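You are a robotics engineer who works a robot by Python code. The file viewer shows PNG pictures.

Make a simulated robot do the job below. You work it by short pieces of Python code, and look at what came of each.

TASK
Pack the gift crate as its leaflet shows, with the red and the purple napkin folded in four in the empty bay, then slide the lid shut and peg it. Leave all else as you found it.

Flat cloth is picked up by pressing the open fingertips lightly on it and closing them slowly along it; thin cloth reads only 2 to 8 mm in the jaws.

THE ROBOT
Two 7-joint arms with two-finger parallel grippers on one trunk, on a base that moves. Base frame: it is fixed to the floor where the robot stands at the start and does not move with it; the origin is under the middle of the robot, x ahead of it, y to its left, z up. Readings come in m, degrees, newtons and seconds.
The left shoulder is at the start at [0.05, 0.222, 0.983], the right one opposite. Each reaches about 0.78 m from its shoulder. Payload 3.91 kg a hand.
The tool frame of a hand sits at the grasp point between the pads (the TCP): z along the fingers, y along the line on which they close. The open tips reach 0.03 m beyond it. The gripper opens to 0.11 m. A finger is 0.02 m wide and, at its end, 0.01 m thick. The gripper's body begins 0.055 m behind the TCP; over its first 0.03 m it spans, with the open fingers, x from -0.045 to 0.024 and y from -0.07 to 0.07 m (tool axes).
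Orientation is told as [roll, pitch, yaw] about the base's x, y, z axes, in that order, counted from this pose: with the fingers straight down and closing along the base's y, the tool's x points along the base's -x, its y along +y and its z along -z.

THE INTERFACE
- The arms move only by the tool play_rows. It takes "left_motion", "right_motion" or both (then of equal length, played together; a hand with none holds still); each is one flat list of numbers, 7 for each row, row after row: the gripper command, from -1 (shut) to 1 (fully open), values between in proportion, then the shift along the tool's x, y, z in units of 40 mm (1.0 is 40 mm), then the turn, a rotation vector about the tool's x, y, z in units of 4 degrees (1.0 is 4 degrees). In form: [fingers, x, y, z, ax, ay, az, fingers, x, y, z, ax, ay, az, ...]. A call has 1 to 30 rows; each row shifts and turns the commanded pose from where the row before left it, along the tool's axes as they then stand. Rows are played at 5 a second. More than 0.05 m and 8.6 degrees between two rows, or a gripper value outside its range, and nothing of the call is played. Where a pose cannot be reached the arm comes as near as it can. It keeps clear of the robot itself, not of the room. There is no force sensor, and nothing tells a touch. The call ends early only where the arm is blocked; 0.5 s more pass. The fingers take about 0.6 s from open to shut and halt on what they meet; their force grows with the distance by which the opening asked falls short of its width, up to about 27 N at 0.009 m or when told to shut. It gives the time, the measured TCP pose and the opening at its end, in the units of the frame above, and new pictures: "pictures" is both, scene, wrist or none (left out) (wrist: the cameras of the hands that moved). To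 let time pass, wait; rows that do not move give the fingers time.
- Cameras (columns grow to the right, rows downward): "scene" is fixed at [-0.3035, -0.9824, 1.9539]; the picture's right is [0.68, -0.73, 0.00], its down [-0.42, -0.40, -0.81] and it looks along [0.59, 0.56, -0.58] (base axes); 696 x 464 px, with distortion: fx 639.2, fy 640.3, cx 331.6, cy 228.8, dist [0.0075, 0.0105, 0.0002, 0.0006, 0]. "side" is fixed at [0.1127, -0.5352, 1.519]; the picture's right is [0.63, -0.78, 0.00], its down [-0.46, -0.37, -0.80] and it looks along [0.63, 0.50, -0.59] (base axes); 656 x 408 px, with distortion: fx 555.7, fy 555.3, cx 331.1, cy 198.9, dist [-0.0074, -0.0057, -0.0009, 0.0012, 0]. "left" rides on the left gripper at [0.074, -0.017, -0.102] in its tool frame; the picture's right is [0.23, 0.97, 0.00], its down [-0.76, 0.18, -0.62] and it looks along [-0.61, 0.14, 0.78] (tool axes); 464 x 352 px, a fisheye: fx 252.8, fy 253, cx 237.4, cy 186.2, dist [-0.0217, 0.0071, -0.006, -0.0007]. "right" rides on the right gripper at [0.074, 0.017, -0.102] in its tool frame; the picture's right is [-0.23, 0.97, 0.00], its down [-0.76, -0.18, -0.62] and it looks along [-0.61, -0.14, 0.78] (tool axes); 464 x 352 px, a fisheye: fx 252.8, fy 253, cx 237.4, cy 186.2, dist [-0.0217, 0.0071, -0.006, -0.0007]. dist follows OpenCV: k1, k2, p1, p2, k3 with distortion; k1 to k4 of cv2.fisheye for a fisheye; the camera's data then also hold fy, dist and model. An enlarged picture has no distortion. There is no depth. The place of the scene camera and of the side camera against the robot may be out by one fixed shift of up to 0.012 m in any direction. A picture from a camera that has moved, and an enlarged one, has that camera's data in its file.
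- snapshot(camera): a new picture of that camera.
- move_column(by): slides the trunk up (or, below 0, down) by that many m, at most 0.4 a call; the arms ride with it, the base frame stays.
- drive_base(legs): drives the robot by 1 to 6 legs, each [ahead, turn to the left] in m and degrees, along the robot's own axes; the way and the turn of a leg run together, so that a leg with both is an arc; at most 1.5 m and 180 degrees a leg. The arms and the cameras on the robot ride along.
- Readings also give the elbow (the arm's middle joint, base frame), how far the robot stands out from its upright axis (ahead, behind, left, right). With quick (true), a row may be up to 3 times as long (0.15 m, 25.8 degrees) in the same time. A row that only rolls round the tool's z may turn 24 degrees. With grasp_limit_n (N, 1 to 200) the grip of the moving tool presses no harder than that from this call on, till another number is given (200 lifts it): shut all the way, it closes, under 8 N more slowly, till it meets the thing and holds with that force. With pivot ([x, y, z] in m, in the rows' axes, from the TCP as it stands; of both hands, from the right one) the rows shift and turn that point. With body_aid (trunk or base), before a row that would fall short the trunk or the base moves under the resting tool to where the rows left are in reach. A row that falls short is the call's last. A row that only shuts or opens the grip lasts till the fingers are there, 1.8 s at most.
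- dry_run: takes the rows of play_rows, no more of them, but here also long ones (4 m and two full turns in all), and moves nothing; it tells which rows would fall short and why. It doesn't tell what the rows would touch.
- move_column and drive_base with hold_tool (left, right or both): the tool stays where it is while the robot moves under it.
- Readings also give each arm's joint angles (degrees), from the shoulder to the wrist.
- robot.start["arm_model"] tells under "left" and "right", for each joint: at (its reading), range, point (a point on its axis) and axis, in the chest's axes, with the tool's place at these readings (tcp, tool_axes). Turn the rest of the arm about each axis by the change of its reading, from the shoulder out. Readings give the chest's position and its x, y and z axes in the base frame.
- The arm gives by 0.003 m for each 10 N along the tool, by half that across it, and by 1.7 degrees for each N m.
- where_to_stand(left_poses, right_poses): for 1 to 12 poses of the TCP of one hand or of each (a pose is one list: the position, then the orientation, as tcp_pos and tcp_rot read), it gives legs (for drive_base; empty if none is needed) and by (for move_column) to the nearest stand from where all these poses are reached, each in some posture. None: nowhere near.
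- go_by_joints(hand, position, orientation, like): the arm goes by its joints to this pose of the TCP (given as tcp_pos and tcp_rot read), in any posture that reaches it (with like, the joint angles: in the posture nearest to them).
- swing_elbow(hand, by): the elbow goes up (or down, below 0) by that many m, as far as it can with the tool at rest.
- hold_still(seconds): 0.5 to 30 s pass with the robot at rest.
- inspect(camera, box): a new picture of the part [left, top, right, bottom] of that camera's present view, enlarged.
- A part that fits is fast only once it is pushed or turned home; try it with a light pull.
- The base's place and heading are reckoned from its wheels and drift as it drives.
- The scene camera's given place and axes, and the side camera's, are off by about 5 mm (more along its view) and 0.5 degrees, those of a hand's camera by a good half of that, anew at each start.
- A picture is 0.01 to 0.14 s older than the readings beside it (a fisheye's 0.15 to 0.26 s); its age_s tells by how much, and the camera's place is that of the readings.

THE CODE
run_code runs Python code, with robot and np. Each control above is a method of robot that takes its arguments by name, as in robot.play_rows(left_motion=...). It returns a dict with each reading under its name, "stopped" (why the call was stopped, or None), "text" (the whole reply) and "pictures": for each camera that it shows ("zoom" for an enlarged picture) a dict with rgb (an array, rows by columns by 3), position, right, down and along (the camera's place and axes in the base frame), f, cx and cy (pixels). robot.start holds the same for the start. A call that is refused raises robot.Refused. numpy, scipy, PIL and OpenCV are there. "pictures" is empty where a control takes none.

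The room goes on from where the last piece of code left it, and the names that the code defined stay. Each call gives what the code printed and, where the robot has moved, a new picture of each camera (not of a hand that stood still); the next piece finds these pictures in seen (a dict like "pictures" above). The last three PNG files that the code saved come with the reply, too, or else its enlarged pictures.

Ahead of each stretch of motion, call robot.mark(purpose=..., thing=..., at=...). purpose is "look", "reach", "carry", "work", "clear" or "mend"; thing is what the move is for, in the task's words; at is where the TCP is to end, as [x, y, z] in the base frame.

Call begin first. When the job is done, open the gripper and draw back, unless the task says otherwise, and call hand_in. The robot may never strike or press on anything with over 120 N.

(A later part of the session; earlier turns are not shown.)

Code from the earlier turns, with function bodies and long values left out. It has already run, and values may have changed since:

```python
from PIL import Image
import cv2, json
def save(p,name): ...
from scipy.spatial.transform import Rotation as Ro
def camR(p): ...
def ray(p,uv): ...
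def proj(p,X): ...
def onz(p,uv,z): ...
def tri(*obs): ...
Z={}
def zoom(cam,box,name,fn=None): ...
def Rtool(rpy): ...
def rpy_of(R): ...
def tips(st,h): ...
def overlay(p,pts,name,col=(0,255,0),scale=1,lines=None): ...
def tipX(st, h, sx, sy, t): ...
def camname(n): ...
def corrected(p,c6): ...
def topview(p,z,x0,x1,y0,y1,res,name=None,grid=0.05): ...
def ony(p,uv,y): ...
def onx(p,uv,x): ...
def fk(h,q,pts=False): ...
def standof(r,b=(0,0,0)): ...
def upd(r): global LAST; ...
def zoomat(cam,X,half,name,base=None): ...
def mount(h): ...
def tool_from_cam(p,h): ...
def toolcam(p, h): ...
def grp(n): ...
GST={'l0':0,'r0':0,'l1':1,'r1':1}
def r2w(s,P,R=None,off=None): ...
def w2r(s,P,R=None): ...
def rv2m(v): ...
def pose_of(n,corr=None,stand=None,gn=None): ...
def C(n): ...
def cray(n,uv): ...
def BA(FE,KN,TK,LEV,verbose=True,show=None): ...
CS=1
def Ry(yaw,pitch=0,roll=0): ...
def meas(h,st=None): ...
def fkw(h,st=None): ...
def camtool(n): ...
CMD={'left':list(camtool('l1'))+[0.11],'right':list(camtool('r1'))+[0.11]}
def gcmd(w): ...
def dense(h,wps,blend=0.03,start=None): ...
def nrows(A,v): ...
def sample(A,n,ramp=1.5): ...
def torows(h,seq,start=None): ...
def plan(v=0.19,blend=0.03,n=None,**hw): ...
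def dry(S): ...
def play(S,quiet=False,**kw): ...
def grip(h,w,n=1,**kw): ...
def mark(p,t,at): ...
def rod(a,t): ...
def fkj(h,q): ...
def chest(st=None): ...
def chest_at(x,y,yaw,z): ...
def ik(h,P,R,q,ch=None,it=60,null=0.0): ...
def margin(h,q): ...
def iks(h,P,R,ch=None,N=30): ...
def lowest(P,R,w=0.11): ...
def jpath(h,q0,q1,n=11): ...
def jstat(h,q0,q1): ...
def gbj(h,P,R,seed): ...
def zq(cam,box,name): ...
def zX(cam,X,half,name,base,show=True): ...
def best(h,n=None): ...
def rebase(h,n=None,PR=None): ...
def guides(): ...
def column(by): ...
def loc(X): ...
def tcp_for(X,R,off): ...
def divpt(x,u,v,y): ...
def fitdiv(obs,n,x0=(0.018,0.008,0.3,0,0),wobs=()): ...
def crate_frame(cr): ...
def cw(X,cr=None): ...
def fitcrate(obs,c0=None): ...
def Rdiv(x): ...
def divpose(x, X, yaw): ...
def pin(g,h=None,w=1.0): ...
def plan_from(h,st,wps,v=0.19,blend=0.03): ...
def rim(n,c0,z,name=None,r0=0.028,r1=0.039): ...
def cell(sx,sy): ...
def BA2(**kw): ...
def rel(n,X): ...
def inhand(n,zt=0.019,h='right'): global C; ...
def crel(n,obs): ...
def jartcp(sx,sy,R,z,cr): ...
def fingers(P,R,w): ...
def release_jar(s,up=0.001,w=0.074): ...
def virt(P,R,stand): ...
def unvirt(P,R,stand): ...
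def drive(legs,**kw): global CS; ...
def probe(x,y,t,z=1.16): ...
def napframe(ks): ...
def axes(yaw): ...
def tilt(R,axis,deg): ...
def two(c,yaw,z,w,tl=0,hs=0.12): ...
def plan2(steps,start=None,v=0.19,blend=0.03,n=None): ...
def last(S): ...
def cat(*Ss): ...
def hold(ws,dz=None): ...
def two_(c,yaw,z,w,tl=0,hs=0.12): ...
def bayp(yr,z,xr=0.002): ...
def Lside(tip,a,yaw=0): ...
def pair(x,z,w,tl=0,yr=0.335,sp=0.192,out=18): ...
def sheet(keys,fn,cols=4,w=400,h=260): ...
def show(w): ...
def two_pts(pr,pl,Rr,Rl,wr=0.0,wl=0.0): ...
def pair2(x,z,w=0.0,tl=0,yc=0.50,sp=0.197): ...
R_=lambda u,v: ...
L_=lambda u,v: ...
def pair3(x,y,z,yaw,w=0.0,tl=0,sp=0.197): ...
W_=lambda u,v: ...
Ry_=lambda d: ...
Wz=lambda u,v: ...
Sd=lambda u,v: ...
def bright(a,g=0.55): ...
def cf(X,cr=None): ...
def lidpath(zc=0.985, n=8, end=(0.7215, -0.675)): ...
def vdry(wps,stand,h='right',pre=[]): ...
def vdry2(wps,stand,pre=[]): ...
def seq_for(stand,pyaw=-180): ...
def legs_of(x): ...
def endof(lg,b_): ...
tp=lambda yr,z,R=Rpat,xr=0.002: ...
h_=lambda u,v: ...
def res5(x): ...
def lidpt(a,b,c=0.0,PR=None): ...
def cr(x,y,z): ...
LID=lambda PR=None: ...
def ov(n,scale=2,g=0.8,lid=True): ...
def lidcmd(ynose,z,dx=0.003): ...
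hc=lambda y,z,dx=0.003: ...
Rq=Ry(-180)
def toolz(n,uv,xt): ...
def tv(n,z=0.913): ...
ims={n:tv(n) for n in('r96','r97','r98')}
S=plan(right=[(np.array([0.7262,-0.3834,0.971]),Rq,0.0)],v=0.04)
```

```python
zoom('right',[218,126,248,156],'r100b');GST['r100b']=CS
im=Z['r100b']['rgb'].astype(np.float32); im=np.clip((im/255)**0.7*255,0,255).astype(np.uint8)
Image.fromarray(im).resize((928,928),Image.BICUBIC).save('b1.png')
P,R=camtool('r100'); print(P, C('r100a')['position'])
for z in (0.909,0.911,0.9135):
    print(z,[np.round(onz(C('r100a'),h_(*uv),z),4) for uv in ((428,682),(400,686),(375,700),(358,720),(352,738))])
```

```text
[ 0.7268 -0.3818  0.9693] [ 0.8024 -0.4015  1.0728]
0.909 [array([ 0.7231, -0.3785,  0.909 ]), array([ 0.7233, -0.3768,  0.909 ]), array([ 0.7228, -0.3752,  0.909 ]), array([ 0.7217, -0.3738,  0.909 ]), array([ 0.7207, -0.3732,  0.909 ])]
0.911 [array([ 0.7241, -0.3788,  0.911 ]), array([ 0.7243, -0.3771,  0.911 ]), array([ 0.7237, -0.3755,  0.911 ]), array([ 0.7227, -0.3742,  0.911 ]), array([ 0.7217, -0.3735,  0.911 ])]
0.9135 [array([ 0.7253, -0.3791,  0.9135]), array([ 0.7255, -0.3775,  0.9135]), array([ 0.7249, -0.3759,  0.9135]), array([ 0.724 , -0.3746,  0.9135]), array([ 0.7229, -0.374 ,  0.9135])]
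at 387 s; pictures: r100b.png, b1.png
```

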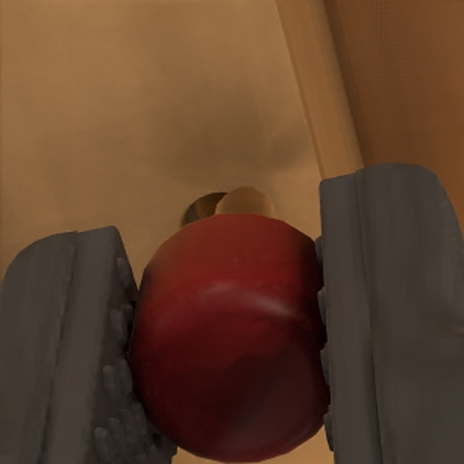

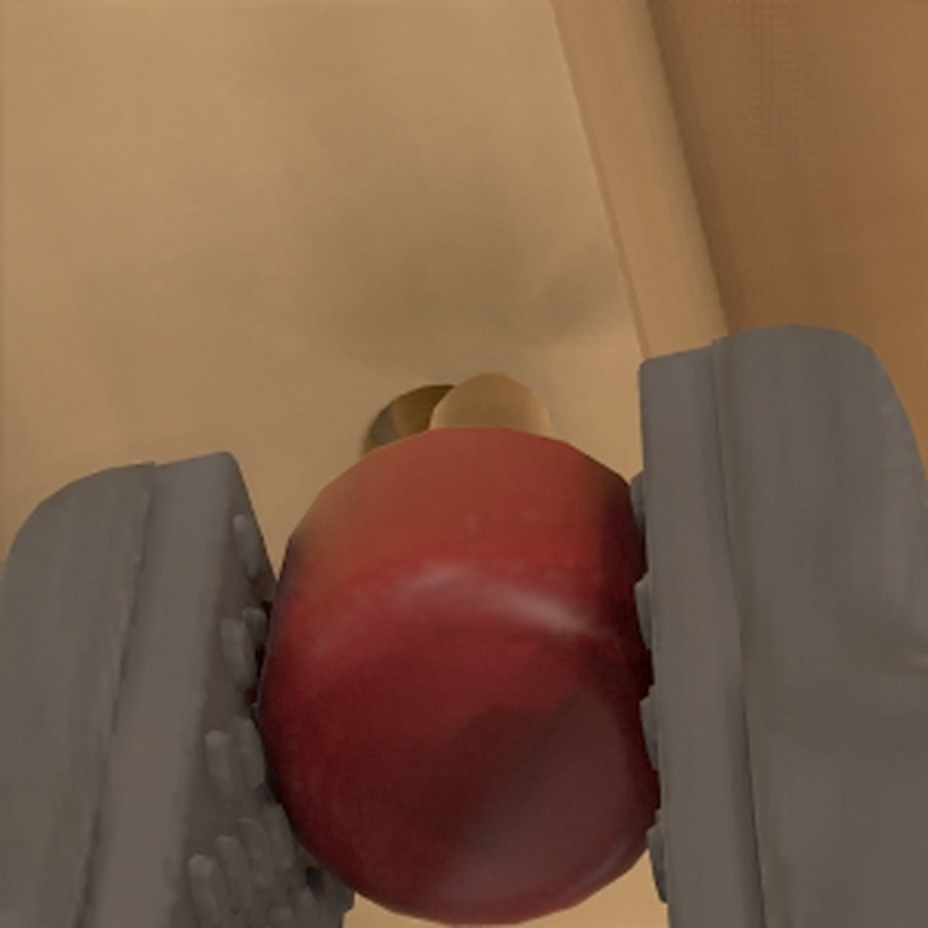

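```python
from scipy.optimize import least_squares
def circ(n,uvs,z,r):
    X=np.array([onz(C(n),h_(*uv),z)[:2] for uv in uvs])
    s=least_squares(lambda c:np.linalg.norm(X-c,axis=1)-r,X.mean(0)+[-r,0]); return s.x, np.round(s.fun*1000,2)
hole=[(452,384),(420,387),(395,398),(375,418),(362,447)]
shaft=[(492,373),(468,377),(447,392),(431,422),(518,380),(538,397),(550,424)]
headb=[(480,428),(420,433),(365,457),(315,497),(560,440),(612,470)]
for zl in (0.909,0.911,0.9135):
    h=circ('r100b',hole,zl,0.00415); print('hole',zl,h)
    for dz in (0.008,0.010,0.012):
        s=circ('r100b',shaft,zl+dz,0.003); print('   shaft',dz,s,'offset',np.round((h[0]-s[0])*1000,1))
    s=circ('r100b',headb,zl+0.0075+0.022,0.009); print('   head',s)
# rim gap to the lid's tail edge for reference
print(camtool('r100')[0], meas('right')[0])
```

```text
hole 0.909 (array([ 0.7192, -0.377 ]), array([ 0.05, -0.02, -0.03, -0.05,  0.07]))
   shaft 0.008 (array([ 0.7242, -0.381 ]), array([ 0.05,  0.03, -0.06, -0.03,  0.  , -0.06, -0.02])) offset [-4.9  3.9]
   shaft 0.01 (array([ 0.7251, -0.3812]), array([ 0.06,  0.04, -0.07, -0.06,  0.01, -0.06, -0.05])) offset [-5.9  4.2]
   shaft 0.012 (array([ 0.7261, -0.3815]), array([ 0.07,  0.04, -0.07, -0.09,  0.01, -0.07, -0.08])) offset [-6.9  4.4]
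   head (array([ 0.7265, -0.3812]), array([-0.09,  0.02, -0.03,  0.05,  0.06,  0.01]))
hole 0.911 (array([ 0.7202, -0.3774]), array([ 0.04, -0.01, -0.02, -0.04,  0.06]))
   shaft 0.008 (array([ 0.7251, -0.3812]), array([ 0.06,  0.04, -0.07, -0.06,  0.01, -0.06, -0.05])) offset [-4.9  3.9]
   shaft 0.01 (array([ 0.7261, -0.3815]), array([ 0.07,  0.04, -0.07, -0.09,  0.01, -0.07, -0.08])) offset [-5.9  4.1]
   shaft 0.012 (array([ 0.727 , -0.3817]), array([ 0.08,  0.05, -0.08, -0.12,  0.02, -0.08, -0.11])) offset [-6.9  4.4]
   head (array([ 0.7275, -0.3815]), array([-0.07,  0.04, -0.03,  0.02,  0.06, -0.02]))
hole 0.9135 (array([ 0.7214, -0.3778]), array([ 0.03, -0.01, -0.01, -0.04,  0.04]))
   shaft 0.008 (array([ 0.7263, -0.3815]), array([ 0.07,  0.05, -0.08, -0.1 ,  0.02, -0.07, -0.09])) offset [-4.9  3.8]
   shaft 0.01 (array([ 0.7273, -0.3818]), array([ 0.08,  0.05, -0.08, -0.13,  0.02, -0.08, -0.12])) offset [-5.9  4. ]
   shaft 0.012 (array([ 0.7282, -0.382 ]), array([ 0.09,  0.06, -0.08, -0.16,  0.03, -0.08, -0.15])) offset [-6.9  4.3]
   head (array([ 0.7287, -0.3818]), array([-0.04,  0.06, -0.02, -0.02,  0.06, -0.05]))
[ 0.7268 -0.3818  0.9693] [ 0.7266 -0.3836  0.9701]
at 387 s; pictures: none, as the robot has not moved
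```

```python
Rp=Ro.from_rotvec([0,np.radians(-3.5),0]).as_matrix()@Rq
print(Rp@np.array([0,0,0.054]))
T=np.array([0.7174,-0.3794,0.9675])
mark('mend','peg',list(T))
S=plan(right=[(T,Rp,0.0)],n=3)
r=play(S,pictures='none')
Z['r101']=robot.snapshot(camera='right')['pictures']['right'];GST['r101']=CS
print(camtool('r101'))
zoom('right',[218,122,248,152],'r101b');GST['r101b']=CS
def show(n,g=0.7,fn='b1.png'):
    im=Z[n]['rgb'].astype(np.float32); im=np.clip((im/255)**g*255,0,255).astype(np.uint8)
    Image.fromarray(im).resize((928,928),Image.BICUBIC).save(fn)
show('r101b')
```

```text
[ 0.0033  0.     -0.0539]
right at [ 0.7184 -0.3794  0.9672] [ -0.3   3.5 179.8] err mm [ 1.  -0.  -0.3] deg [ 0.3 -0.  -0.2] w 0.0165 q [92.4, 114.6, -93.4, 130.2, -93.1, 86.7, 32.7] elbow [0.4811, -0.5191, 1.1583] chest z 1.1633 t 387.9
(array([ 0.7181, -0.3797,  0.967 ]), array([[ 0.9981, -0.0044,  0.0608],
       [-0.0048, -1.    ,  0.0062],
       [ 0.0607, -0.0065, -0.9981]]))
at 388 s; pictures: scene, right, side, r101b.png, b1.png
```

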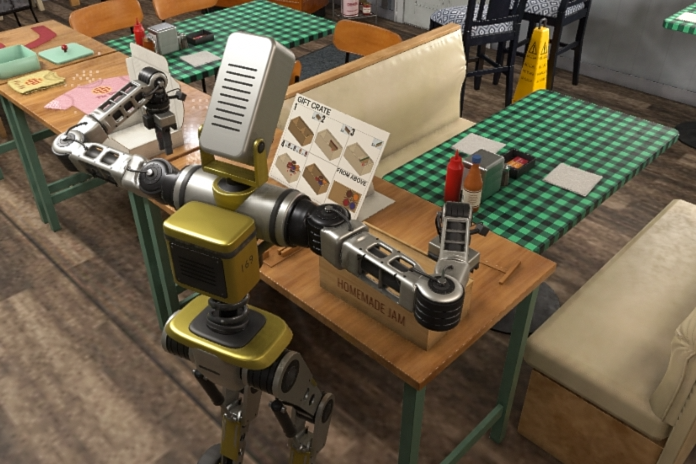

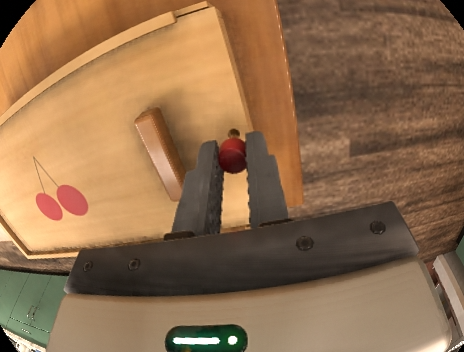

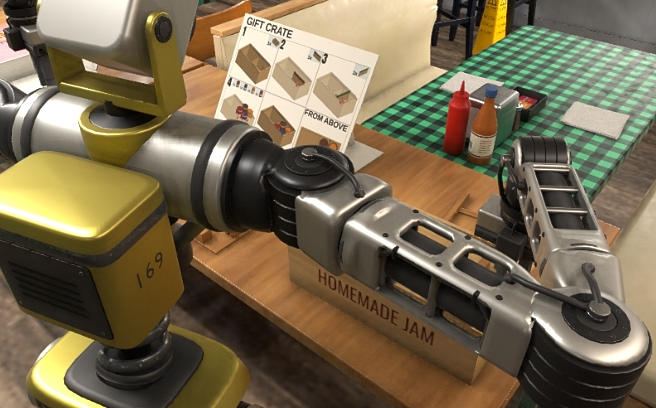

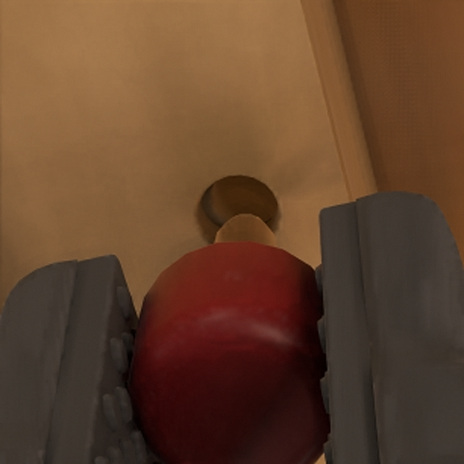

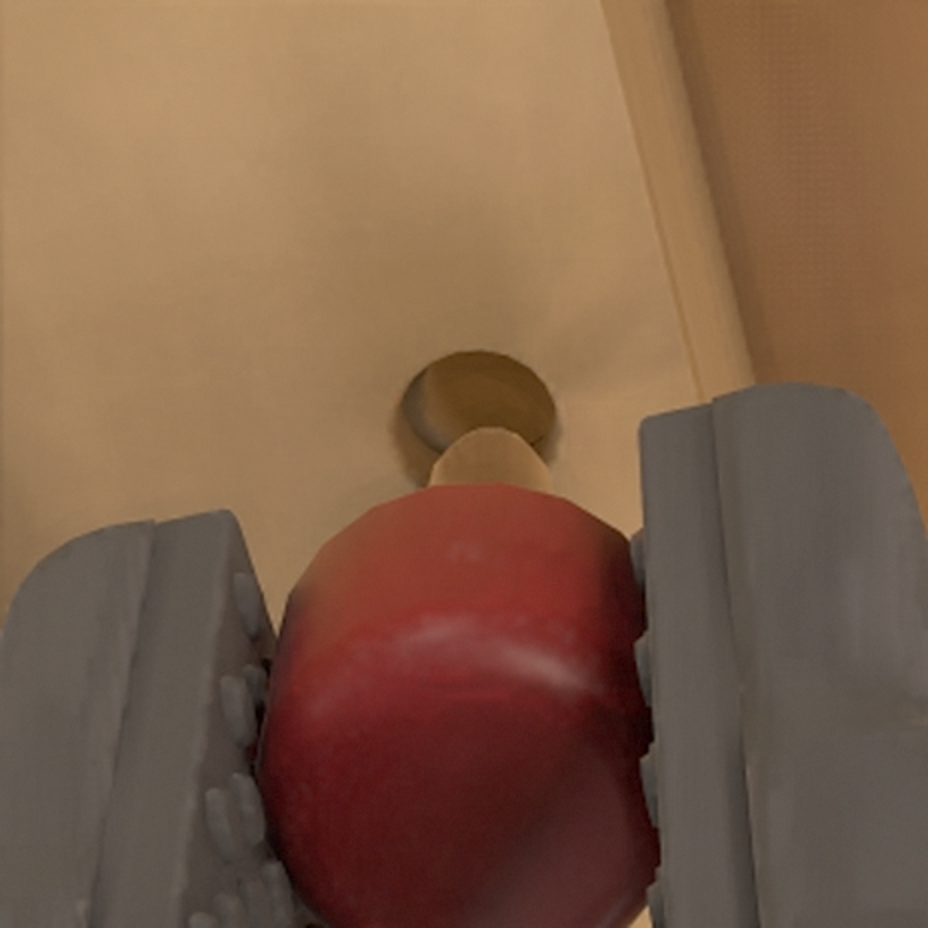

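```python
hole=[(476,350),(440,358),(412,378),(396,410),(392,435),(400,465),(515,359),(543,382),(558,412),(560,440)]
shaft=[(492,427),(468,431),(447,447),(431,478),(518,434),(538,451),(550,478)]
for zl in (0.911,0.9135):
    h=circ('r101b',hole,zl,0.00415); print('hole',zl,h)
    for dz in (0.005,0.007,0.009):
        s=circ('r101b',shaft,zl+dz,0.003); print('   shaft',dz,s[0],'offset',np.round((h[0]-s[0])*1000,1))
    cr_=[(556,410),(548,432),(533,446),(437,447),(415,430),(402,405)]
    print('crate hole', circ('r101b',cr_,zl-0.0065,0.00375))
```

```text
hole 0.911 (array([ 0.7202, -0.3783]), array([ 0.02, -0.01,  0.01, -0.02,  0.11,  0.2 ,  0.06,  0.06,  0.08,  0.13]))
   shaft 0.005 [ 0.7193 -0.3789] offset [1.  0.6]
   shaft 0.007 [ 0.7201 -0.3792] offset [0.2 0.9]
   shaft 0.009 [ 0.7209 -0.3794] offset [-0.6  1.1]
crate hole (array([ 0.7191, -0.3781]), array([ 0.2 ,  0.17, -0.02, -0.23,  0.11,  0.39]))
hole 0.9135 (array([ 0.7212, -0.3786]), array([ 0.03, -0.01, -0.  , -0.05,  0.05,  0.12,  0.05,  0.02,  0.02,  0.04]))
   shaft 0.005 [ 0.7203 -0.3792] offset [0.9 0.6]
   shaft 0.007 [ 0.7211 -0.3795] offset [0.1 0.9]
   shaft 0.009 [ 0.7219 -0.3797] offset [-0.7  1.1]
crate hole (array([ 0.7202, -0.3784]), array([ 0.16,  0.15, -0.02, -0.21,  0.1 ,  0.33]))
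at 388 s; pictures: none, as the robot has not moved
```

```python
T=np.array([0.7174,-0.3787,0.9555])
mark('work','peg',[0.7174,-0.3787,0.945])
S=plan(right=[(np.array([0.7174,-0.3787,0.9645]),Rp,0.0),(T,Rp,0.0)],n=4,blend=0.001)
r=play(S,pictures='none')
Z['r102']=robot.snapshot(camera='right')['pictures']['right'];GST['r102']=CS
print(camtool('r102'))
zoom('right',[218,122,248,152],'r102b');GST['r102b']=CS
show('r102b')
```

```text
right at [ 0.7182 -0.3784  0.9556] [  0.2   3.8 179.8] err mm [0.8 0.3 0.1] deg [-0.2 -0.3 -0.3] w 0.0165 q [91.3, 114.4, -95.2, 130.7, -95.3, 84.3, 33.5] elbow [0.4811, -0.5195, 1.1593] chest z 1.1634 t 388.9
(array([ 0.7176, -0.3771,  0.9559]), array([[ 0.9977, -0.0038,  0.067 ],
       [-0.0035, -1.    , -0.0044],
       [ 0.067 ,  0.0041, -0.9977]]))
at 389 s; pictures: scene, right, side, r102b.png, b1.png
```

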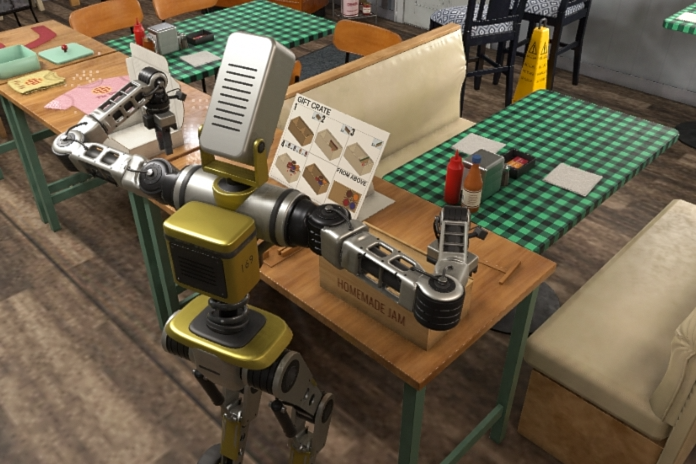

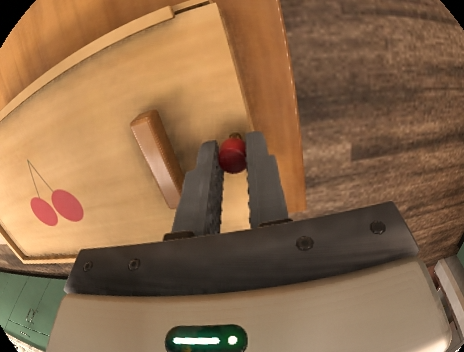

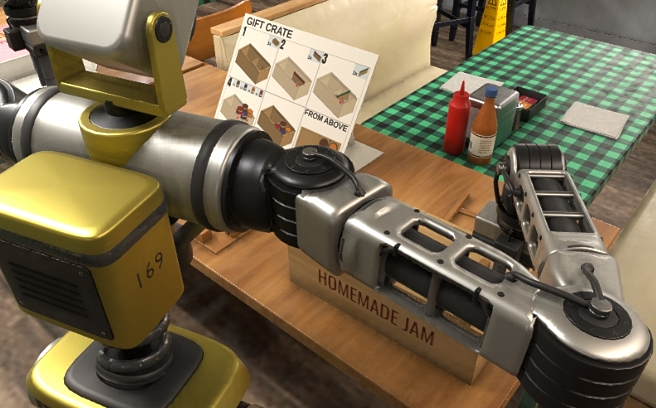

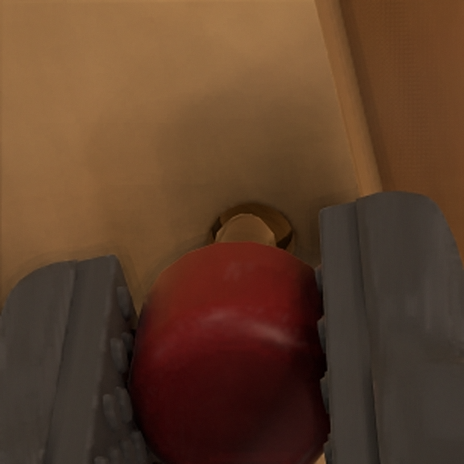

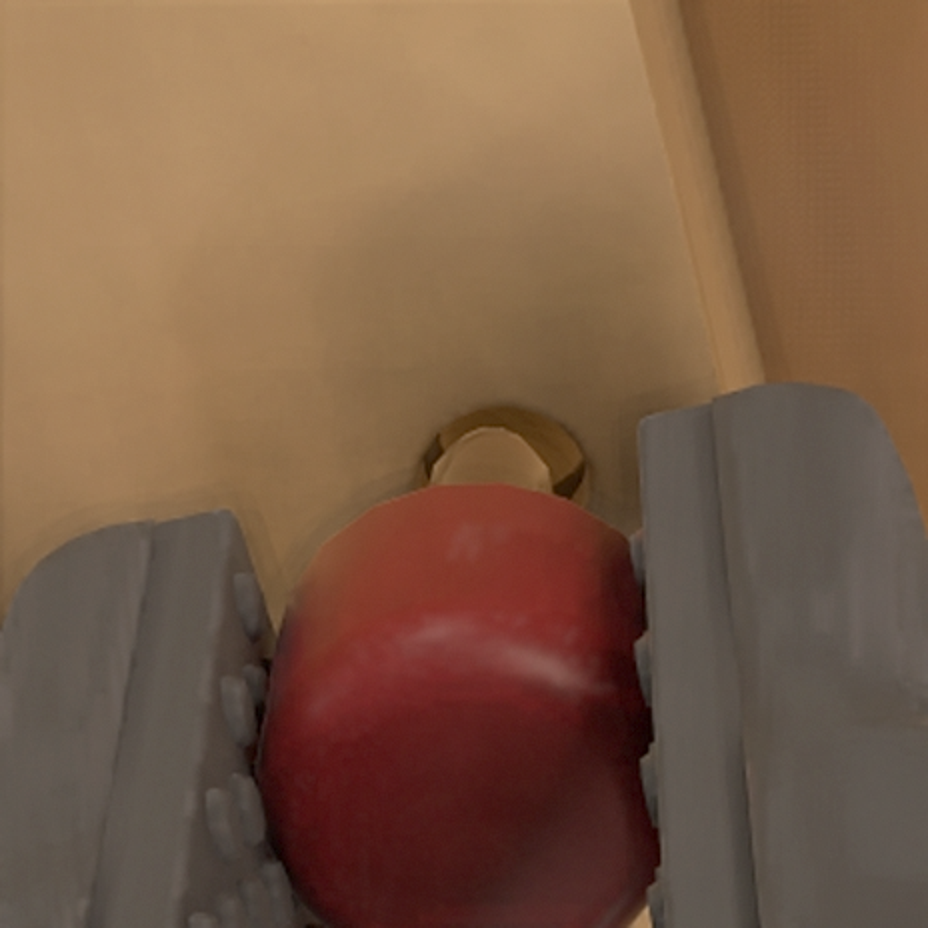

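```python
import scipy.ndimage as ndi
def gray(n): return cv2.GaussianBlur(Z[n]['rgb'].astype(np.float32),(0,0),0.8)
ref='r101'; zl=0.912
# lid-plane points seen in the reference, away from fingers and handle
pr=C(ref); pts=[]
for u in range(8,250,1):
    for v in range(20,250,1):
        pts.append((u,v))
pts=np.array(pts,float)
def rays(p,uv):
    return np.array([ray(p,x)[1] for x in uv])
sub=pts[::2]; D=rays(pr,sub); o=np.array(pr['position']); X=o+D*((zl-o[2])/D[:,2])[:,None]
u,v=sub[:,0],sub[:,1]
ok=(D[:,2]<-0.2)&(X[:,0]>0.645)&(X[:,0]<0.797)&(X[:,1]>-0.3895)&(X[:,1]<-0.12)
ok&=~((u>125)&(u<195)&(v>100)&(v<215)); ok&=~((u>168)&(v>134)); ok&=~((u>55)&(v>225))
X=X[ok]; sub=sub[ok]; print(len(X))
def samp(im,uv): return np.stack([ndi.map_coordinates(im[...,c],[uv[:,1],uv[:,0]],order=1,mode='nearest') for c in range(3)],1)
def feat(n):
    g=gray(n); l=np.log(g+10); return l-cv2.GaussianBlur(l,(0,0),5)
Fr=samp(feat(ref),sub)
hc=np.array([0.7206,-0.3784,zl])
for n in ('r98','r100','r102'):
    F=feat(n); p=C(n)
    def res(a):
        Y=Ro.from_rotvec(a[3:]*0.005).apply(X-hc)+hc+a[:3]*0.001
        return (samp(F,proj(p,Y))-Fr).ravel()
    best=None
    for x0 in ([0,0,0],[1.5,0,0],[-1.5,0,0],[0,1.5,0],[0,-1.5,0]):
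        s=least_squares(res,np.r_[x0,0,0,0]+1e-3,diff_step=None,loss='soft_l1',f_scale=0.03,x_scale=1.0,jac='3-point',max_nfev=40)
        if best is None or s.cost<best.cost: best=s
    a=best.x; P,R=camtool(n)
    Hn=hc+a[:3]*0.001
    tip=P+R@np.array([-0.002,0,0.054])
    print(n,np.round(a,2),round(best.cost,2),'tip-hole mm',np.round((tip-Hn)*1000,1))
P,R=camtool(ref); print(ref,np.round((P+R@np.array([-0.002,0,0.054])-hc)*1000,1))
```

```text
12415
r98 [-0.57 -1.45 -3.82  1.67  2.31 -0.22] 4.42 tip-hole mm [ 3.6 -3.7 -0.1]
r100 [ 1.25  0.61  1.47  0.18  2.45 -0.35] 3.21 tip-hole mm [ 3.  -3.8  1.8]
r102 [ 1.1   0.25 -1.01 -1.49  2.07 -0.43] 2.95 tip-hole mm [-2.5  0.8 -9.1]
r101 [-1.2 -1.   1. ]
at 389 s; pictures: none, as the robot has not moved
```

```python
T=np.array([0.7179,-0.3792,0.9505])
S=plan(right=[(T,Rp,0.0)],n=3,blend=0.001)
r=play(S,pictures='none')
Z['r103']=robot.snapshot(camera='right')['pictures']['right'];GST['r103']=CS
print(camtool('r103'))
zoom('right',[218,122,248,152],'r103b');GST['r103b']=CS
show('r103b')
```

```text
right at [ 0.7193 -0.3802  0.9513] [  0.2   3.9 179.7] err mm [ 1.4 -1.   0.8] deg [-0.2 -0.4 -0.4] w 0.0165 q [90.9, 114.5, -95.9, 130.6, -96.0, 83.2, 33.5] elbow [0.4779, -0.5176, 1.1592] chest z 1.1633 t 389.7
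(array([ 0.7175, -0.3785,  0.9504]), array([[ 0.9976, -0.0045,  0.0687],
       [-0.0043, -1.    , -0.0032],
       [ 0.0687,  0.0029, -0.9976]]))
at 390 s; pictures: scene, right, side, r103b.png, b1.png
```

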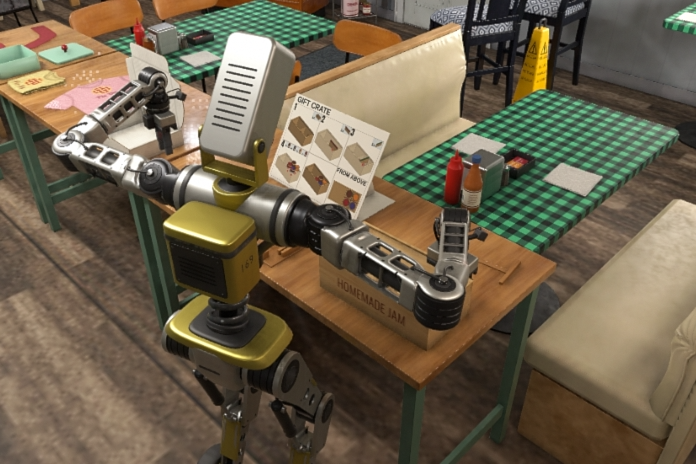

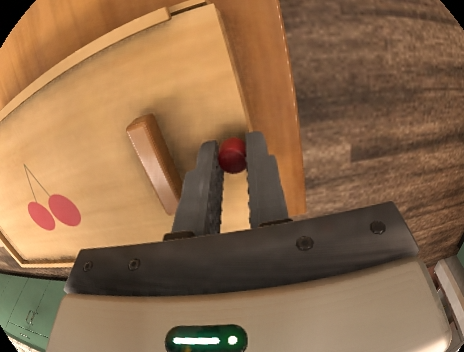

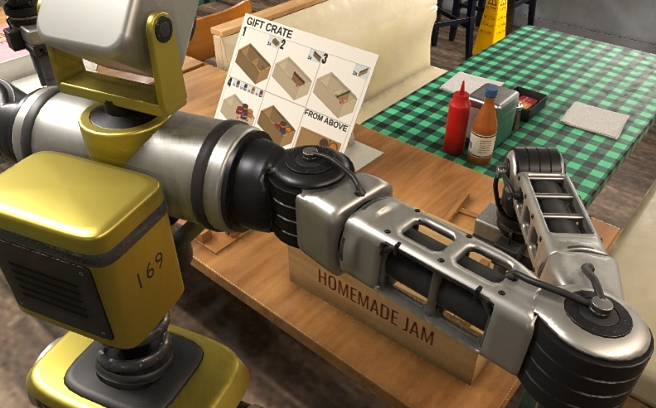

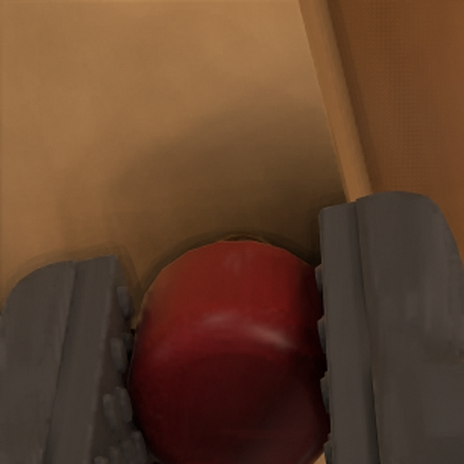

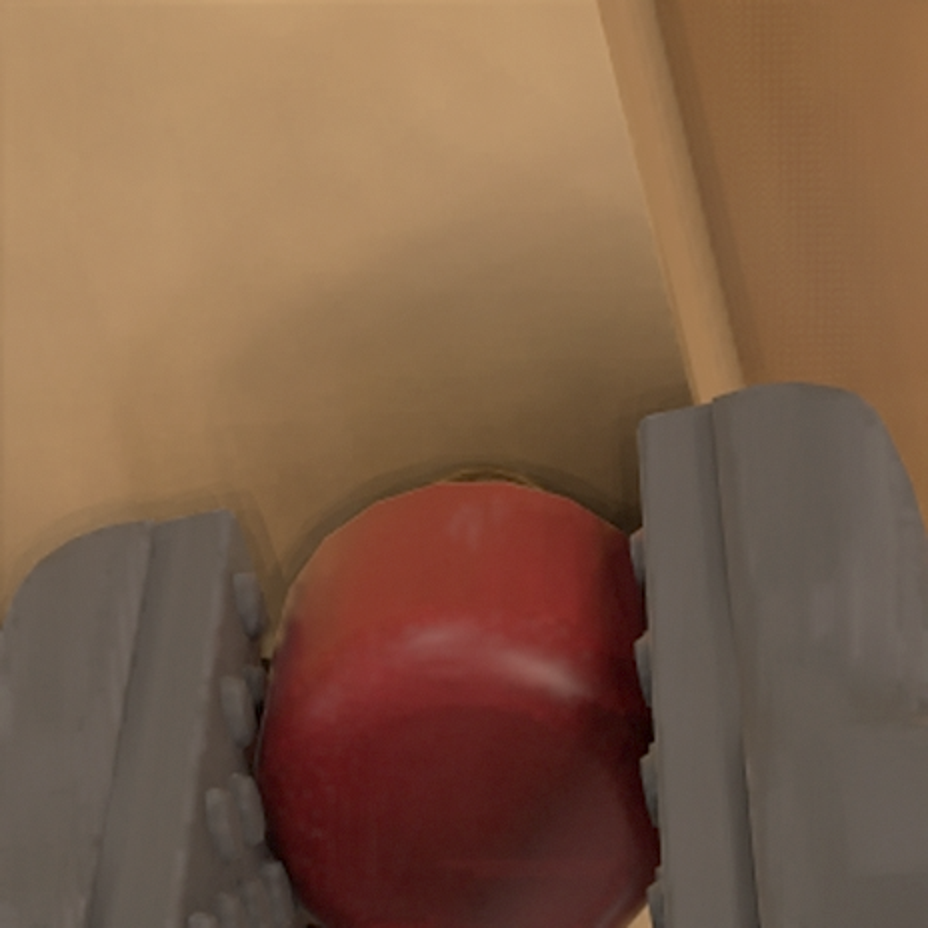

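```python
Rp2=Ro.from_rotvec([0,np.radians(-2.0),0]).as_matrix()@Rq
T=np.array([0.7185,-0.3790,0.9430])
S=plan(right=[(T,Rp2,0.0)],n=4,blend=0.001)
r=play(S,pictures='none')
Z['r104']=robot.snapshot(camera='right')['pictures']['right'];GST['r104']=CS
print(camtool('r104'))
zoom('right',[218,122,248,152],'r104b');GST['r104b']=CS
show('r104b')
```

```text
right at [ 0.7205 -0.3795  0.9451] [  0.1   2.6 180. ] err mm [ 2.  -0.5  2.1] deg [-0.1 -0.6 -0. ] w 0.0165 q [90.2, 113.3, -96.5, 129.4, -95.7, 83.0, 33.2] elbow [0.4881, -0.5168, 1.1616] chest z 1.1635 t 390.6
(array([ 0.7184, -0.379 ,  0.9463]), array([[ 0.999 , -0.0004,  0.0454],
       [-0.0003, -1.    , -0.003 ],
       [ 0.0454,  0.003 , -0.999 ]]))
at 391 s; pictures: scene, right, side, r104b.png, b1.png
```

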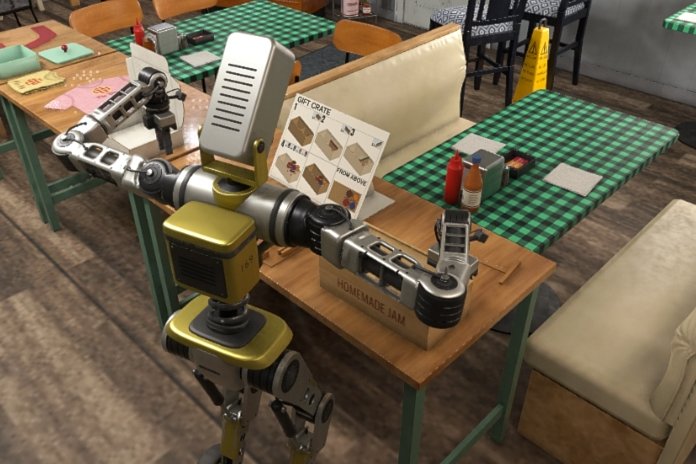

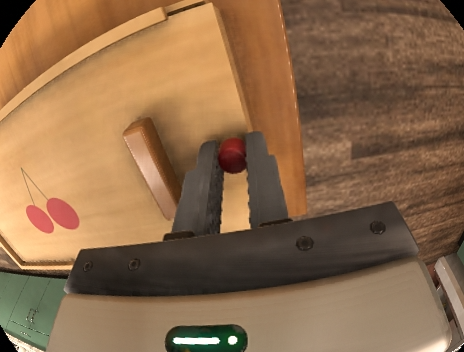

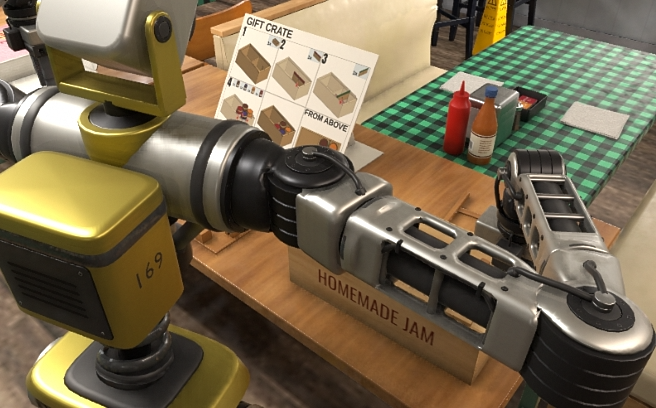

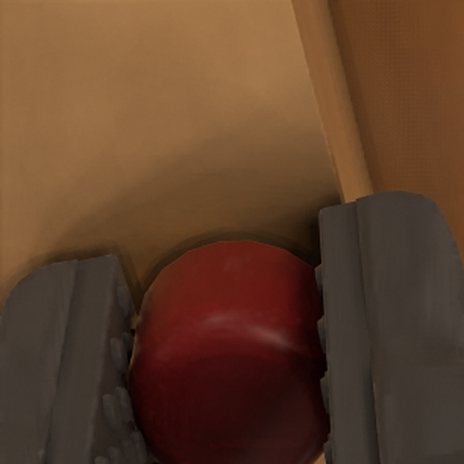

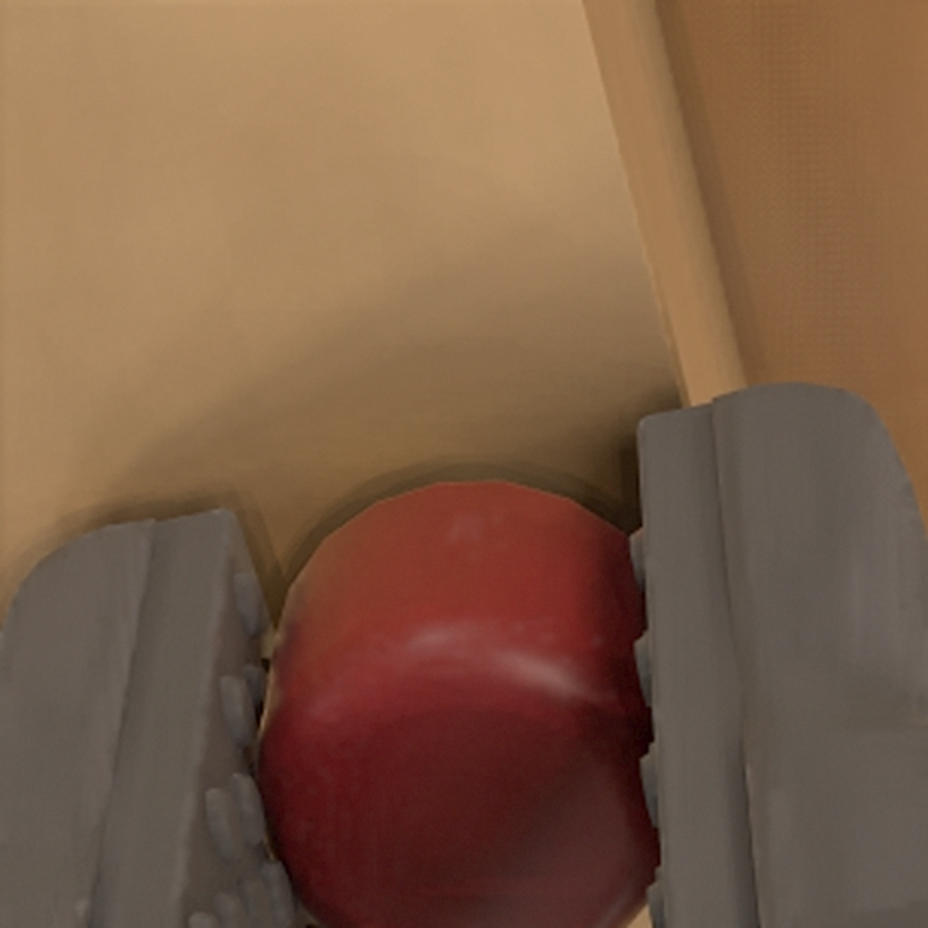

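```python
T=np.array([0.7188,-0.3790,0.9490])
mark('work','peg',list(T))
S=plan(right=[(np.array([0.7186,-0.3790,0.9455]),Rp2,0.030),(T,Rp2,0.030)],n=3,blend=0.001)
for s in S['right']: s_=s
S['right']=[(np.array([0.7186,-0.3790,0.9455]),Rp2,0.030),(np.array([0.7186,-0.3790,0.9460]),Rp2,0.030),(np.array([0.7187,-0.3790,0.9470]),Rp2,0.030),(T,Rp2,0.030)]
r=play(S,pictures='none')
Z['r105']=robot.snapshot(camera='right')['pictures']['right'];GST['r105']=CS
print(camtool('r105'))
zoom('right',[218,122,248,152],'r105b');GST['r105b']=CS
show('r105b')
```

```text
right at [ 0.719  -0.3792  0.9487] [ -0.2   2.2 180. ] err mm [ 0.2 -0.2 -0.3] deg [ 0.2 -0.2 -0. ] w 0.0304 q [90.2, 113.4, -95.9, 129.4, -94.8, 83.7, 33.0] elbow [0.4883, -0.5164, 1.1612] chest z 1.1633 t 391.7
(array([ 0.7177, -0.3779,  0.9475]), array([[ 0.9992,  0.0007,  0.0397],
       [ 0.0005, -1.    ,  0.0054],
       [ 0.0397, -0.0054, -0.9992]]))
at 392 s; pictures: scene, right, side, r105b.png, b1.png
```

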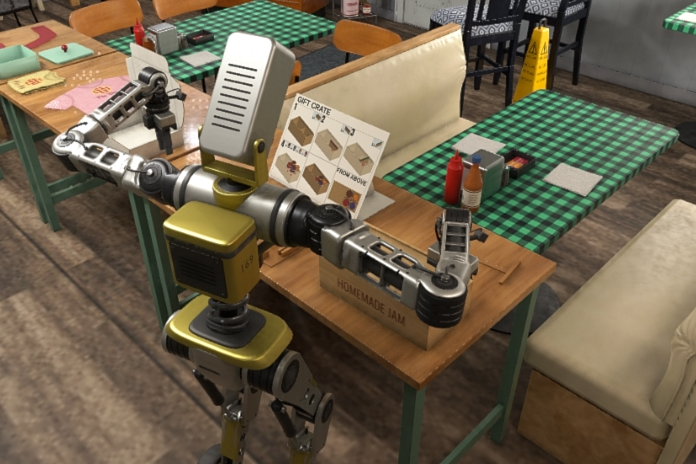

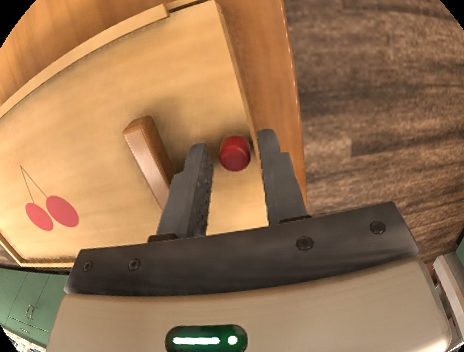

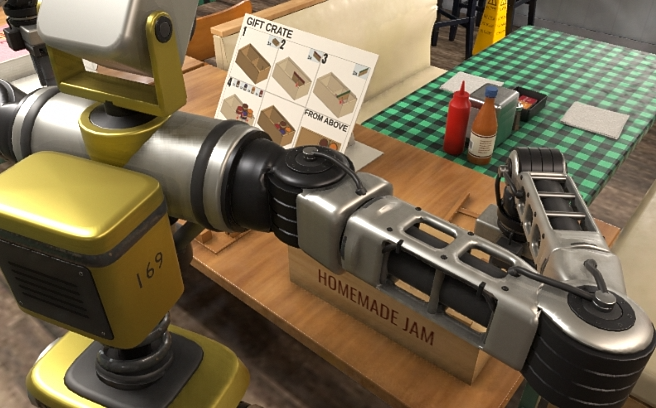

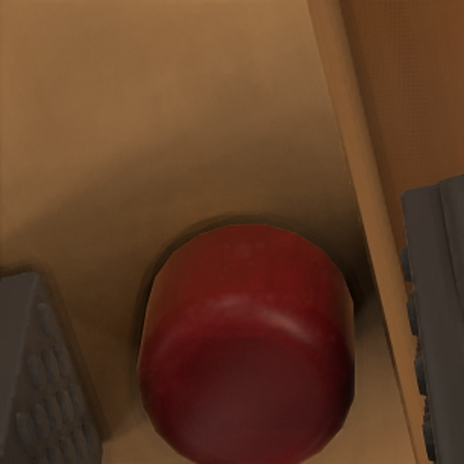

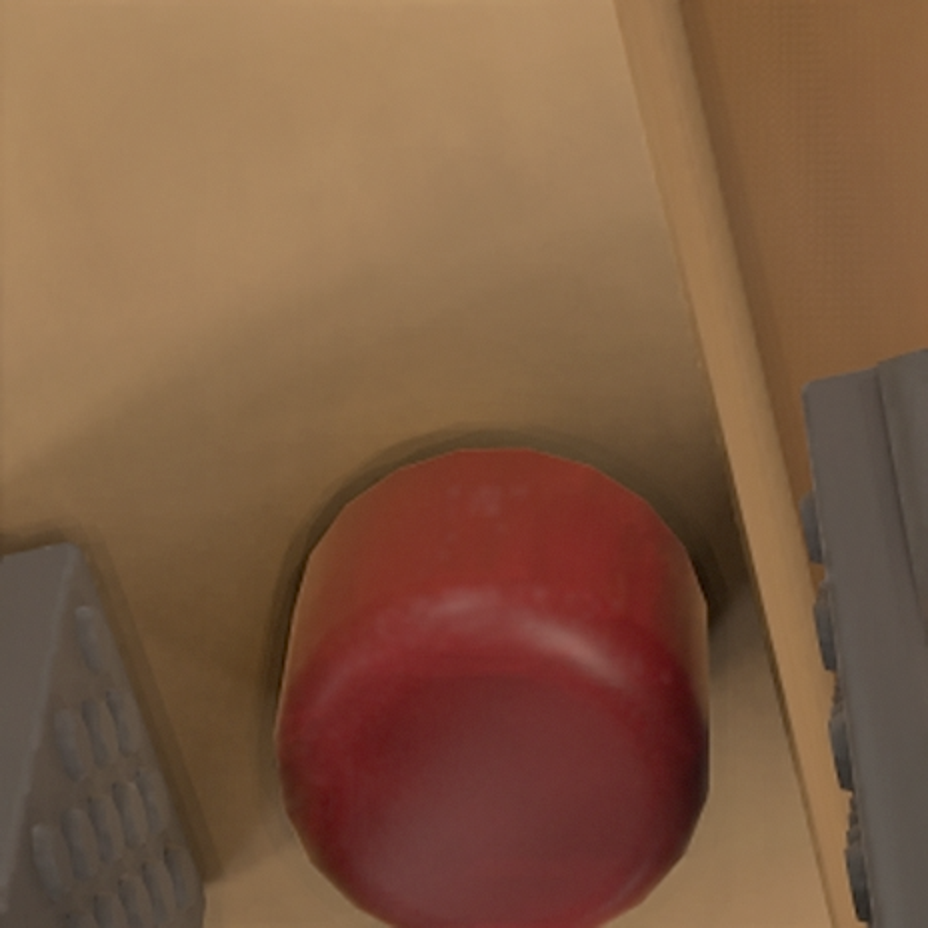

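```python
T=np.array([0.7205,-0.3788,0.9740])
mark('work','peg',[0.7205,-0.3788,0.955])
S={'right':[(np.array([0.7193,-0.3790,0.958]),Rp2,0.030),(np.array([0.7200,-0.3789,0.969]),Rq,0.030),(T,Rq,0.030)]}
r=play(S,pictures='none')
Z['r106']=robot.snapshot(camera='right')['pictures']['right'];GST['r106']=CS
print(camtool('r106'))
zoom('right',[218,112,248,142],'r106b');GST['r106b']=CS
show('r106b')
zoom('right',[185,15,235,65],'r106c');GST['r106c']=CS
show('r106c',fn='b2.png')
```

```text
right at [ 0.7197 -0.3783  0.9713] [ -0.3   0.3 180. ] err mm [-0.8  0.5 -2.7] deg [ 0.3 -0.3 -0. ] w 0.0304 q [90.9, 112.0, -91.0, 127.9, -90.3, 89.8, 32.7] elbow [0.4946, -0.5179, 1.1635] chest z 1.1633 t 392.6
(array([ 0.7192, -0.3795,  0.9723]), array([[ 1.    ,  0.0003,  0.0025],
       [ 0.0003, -1.    ,  0.005 ],
       [ 0.0025, -0.005 , -1.    ]]))
at 393 s; pictures: scene, right, side, b1.png, r106c.png, b2.png
```

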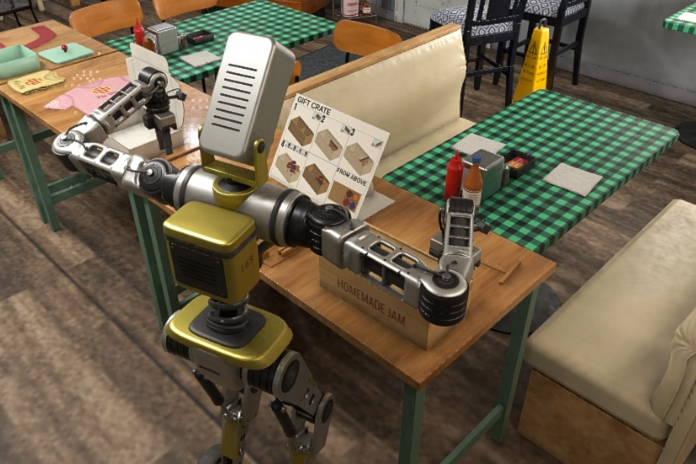

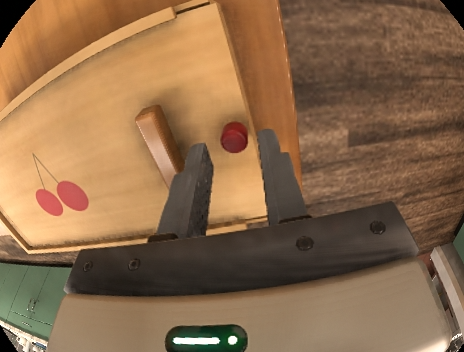

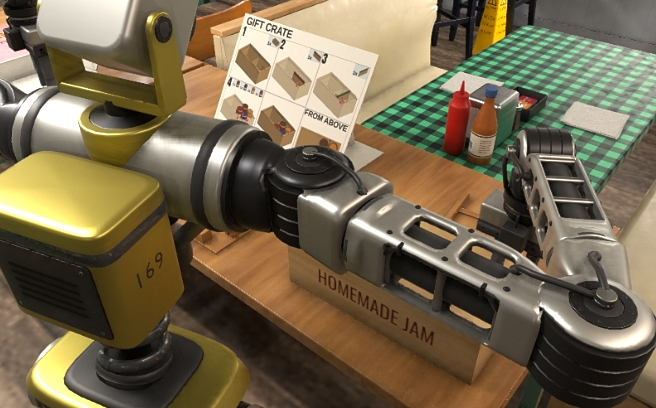

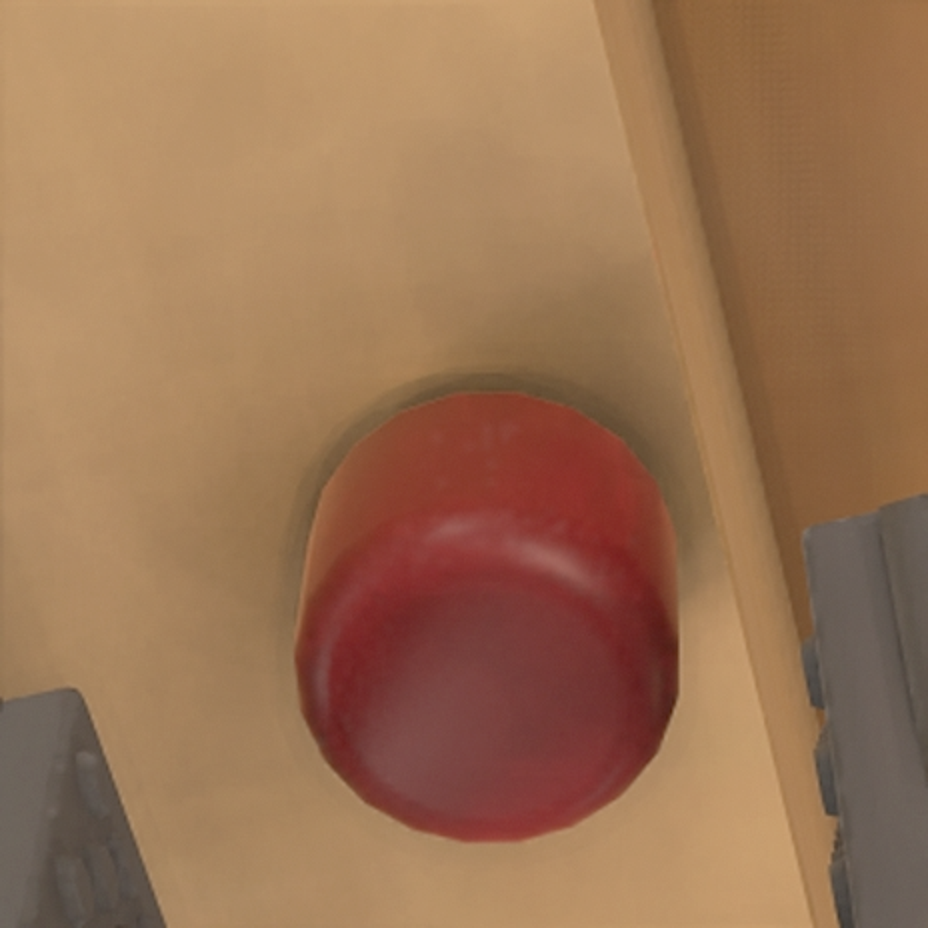

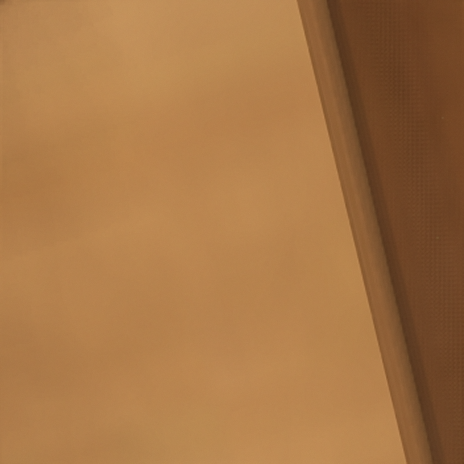

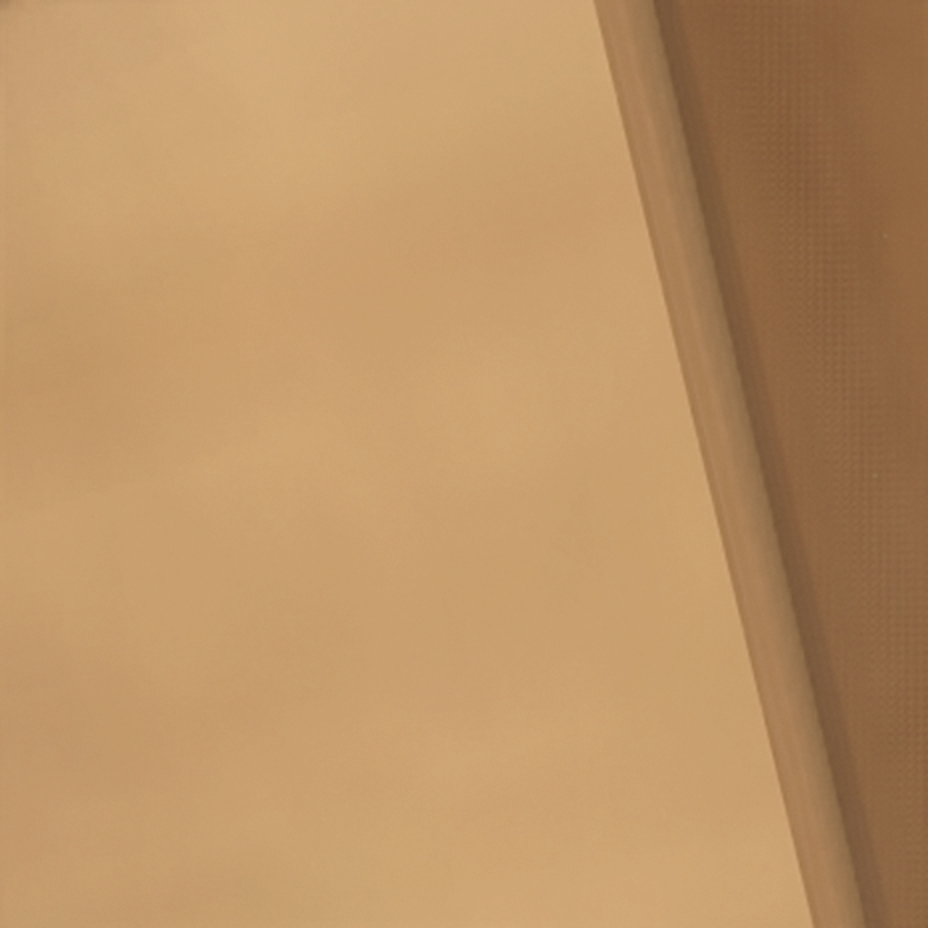

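```python
hb=[(490,391),(440,397),(395,413),(355,445),(322,490),(570,406),(622,440),(660,485),(678,540)]
ht=[(490,842),(420,830),(365,800),(325,757),(297,680),(570,825),(625,790),(660,745),(678,680)]
for z in (0.911,0.913,0.915,0.917,0.919):
    print(z,'bottom',circ('r106b',hb,z,0.009)[0], np.round(circ('r106b',hb,z,0.009)[1],1))
def circ2(n,uvs,z,r):
    X=np.array([onz(C(n),h_(*uv),z)[:2] for uv in uvs])
    s=least_squares(lambda c:np.linalg.norm(X-c,axis=1)-r,X.mean(0)+[r,0]); return s.x, np.round(s.fun*1000,2)
for z in (0.922,0.924,0.926,0.928,0.930):
    print(z,'top',*circ2('r106b',ht,z,0.009))
# lid's far tail corner in the full picture, and tail edge
zoom('right',[200,0,230,30],'r106d');GST['r106d']=CS
show('r106d')
for uv in ((595,0),(812,925)): print(onz(C('r106b'),h_(*uv),0.912))
```

```text
0.911 bottom [ 0.7166 -0.3787] [-0.2 -0.1  0.1  0.2  0.5 -0.2 -0.1  0.2  0.5]
0.913 bottom [ 0.7174 -0.3788] [-0.2 -0.1  0.1  0.2  0.4 -0.1 -0.1  0.2  0.4]
0.915 bottom [ 0.7182 -0.379 ] [-0.2 -0.1  0.1  0.1  0.3 -0.1 -0.1  0.2  0.3]
0.917 bottom [ 0.719  -0.3792] [-0.1 -0.1  0.1  0.1  0.2 -0.1 -0.1  0.1  0.2]
0.919 bottom [ 0.7199 -0.3794] [-0.1 -0.   0.1  0.   0.2 -0.  -0.   0.1  0.2]
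0.922 top [ 0.7148 -0.378 ] [-0.08 -0.05  0.03  0.17  0.5  -0.07  0.06  0.22  0.43]
0.924 top [ 0.7159 -0.3783] [-0.05 -0.04  0.02  0.11  0.37 -0.06  0.04  0.16  0.3 ]
0.926 top [ 0.7171 -0.3786] [-0.02 -0.02  0.    0.05  0.24 -0.04  0.02  0.1   0.18]
0.928 top [ 0.7183 -0.3789] [ 0.01 -0.   -0.01 -0.    0.11 -0.02  0.01  0.04  0.07]
0.93 top [ 0.7195 -0.3792] [ 0.04  0.02 -0.02 -0.06 -0.01 -0.   -0.01 -0.02 -0.05]
[ 0.7431 -0.3899  0.912 ]
[ 0.691  -0.3906  0.912 ]
at 393 s; pictures: r106d.png, b1.png
```

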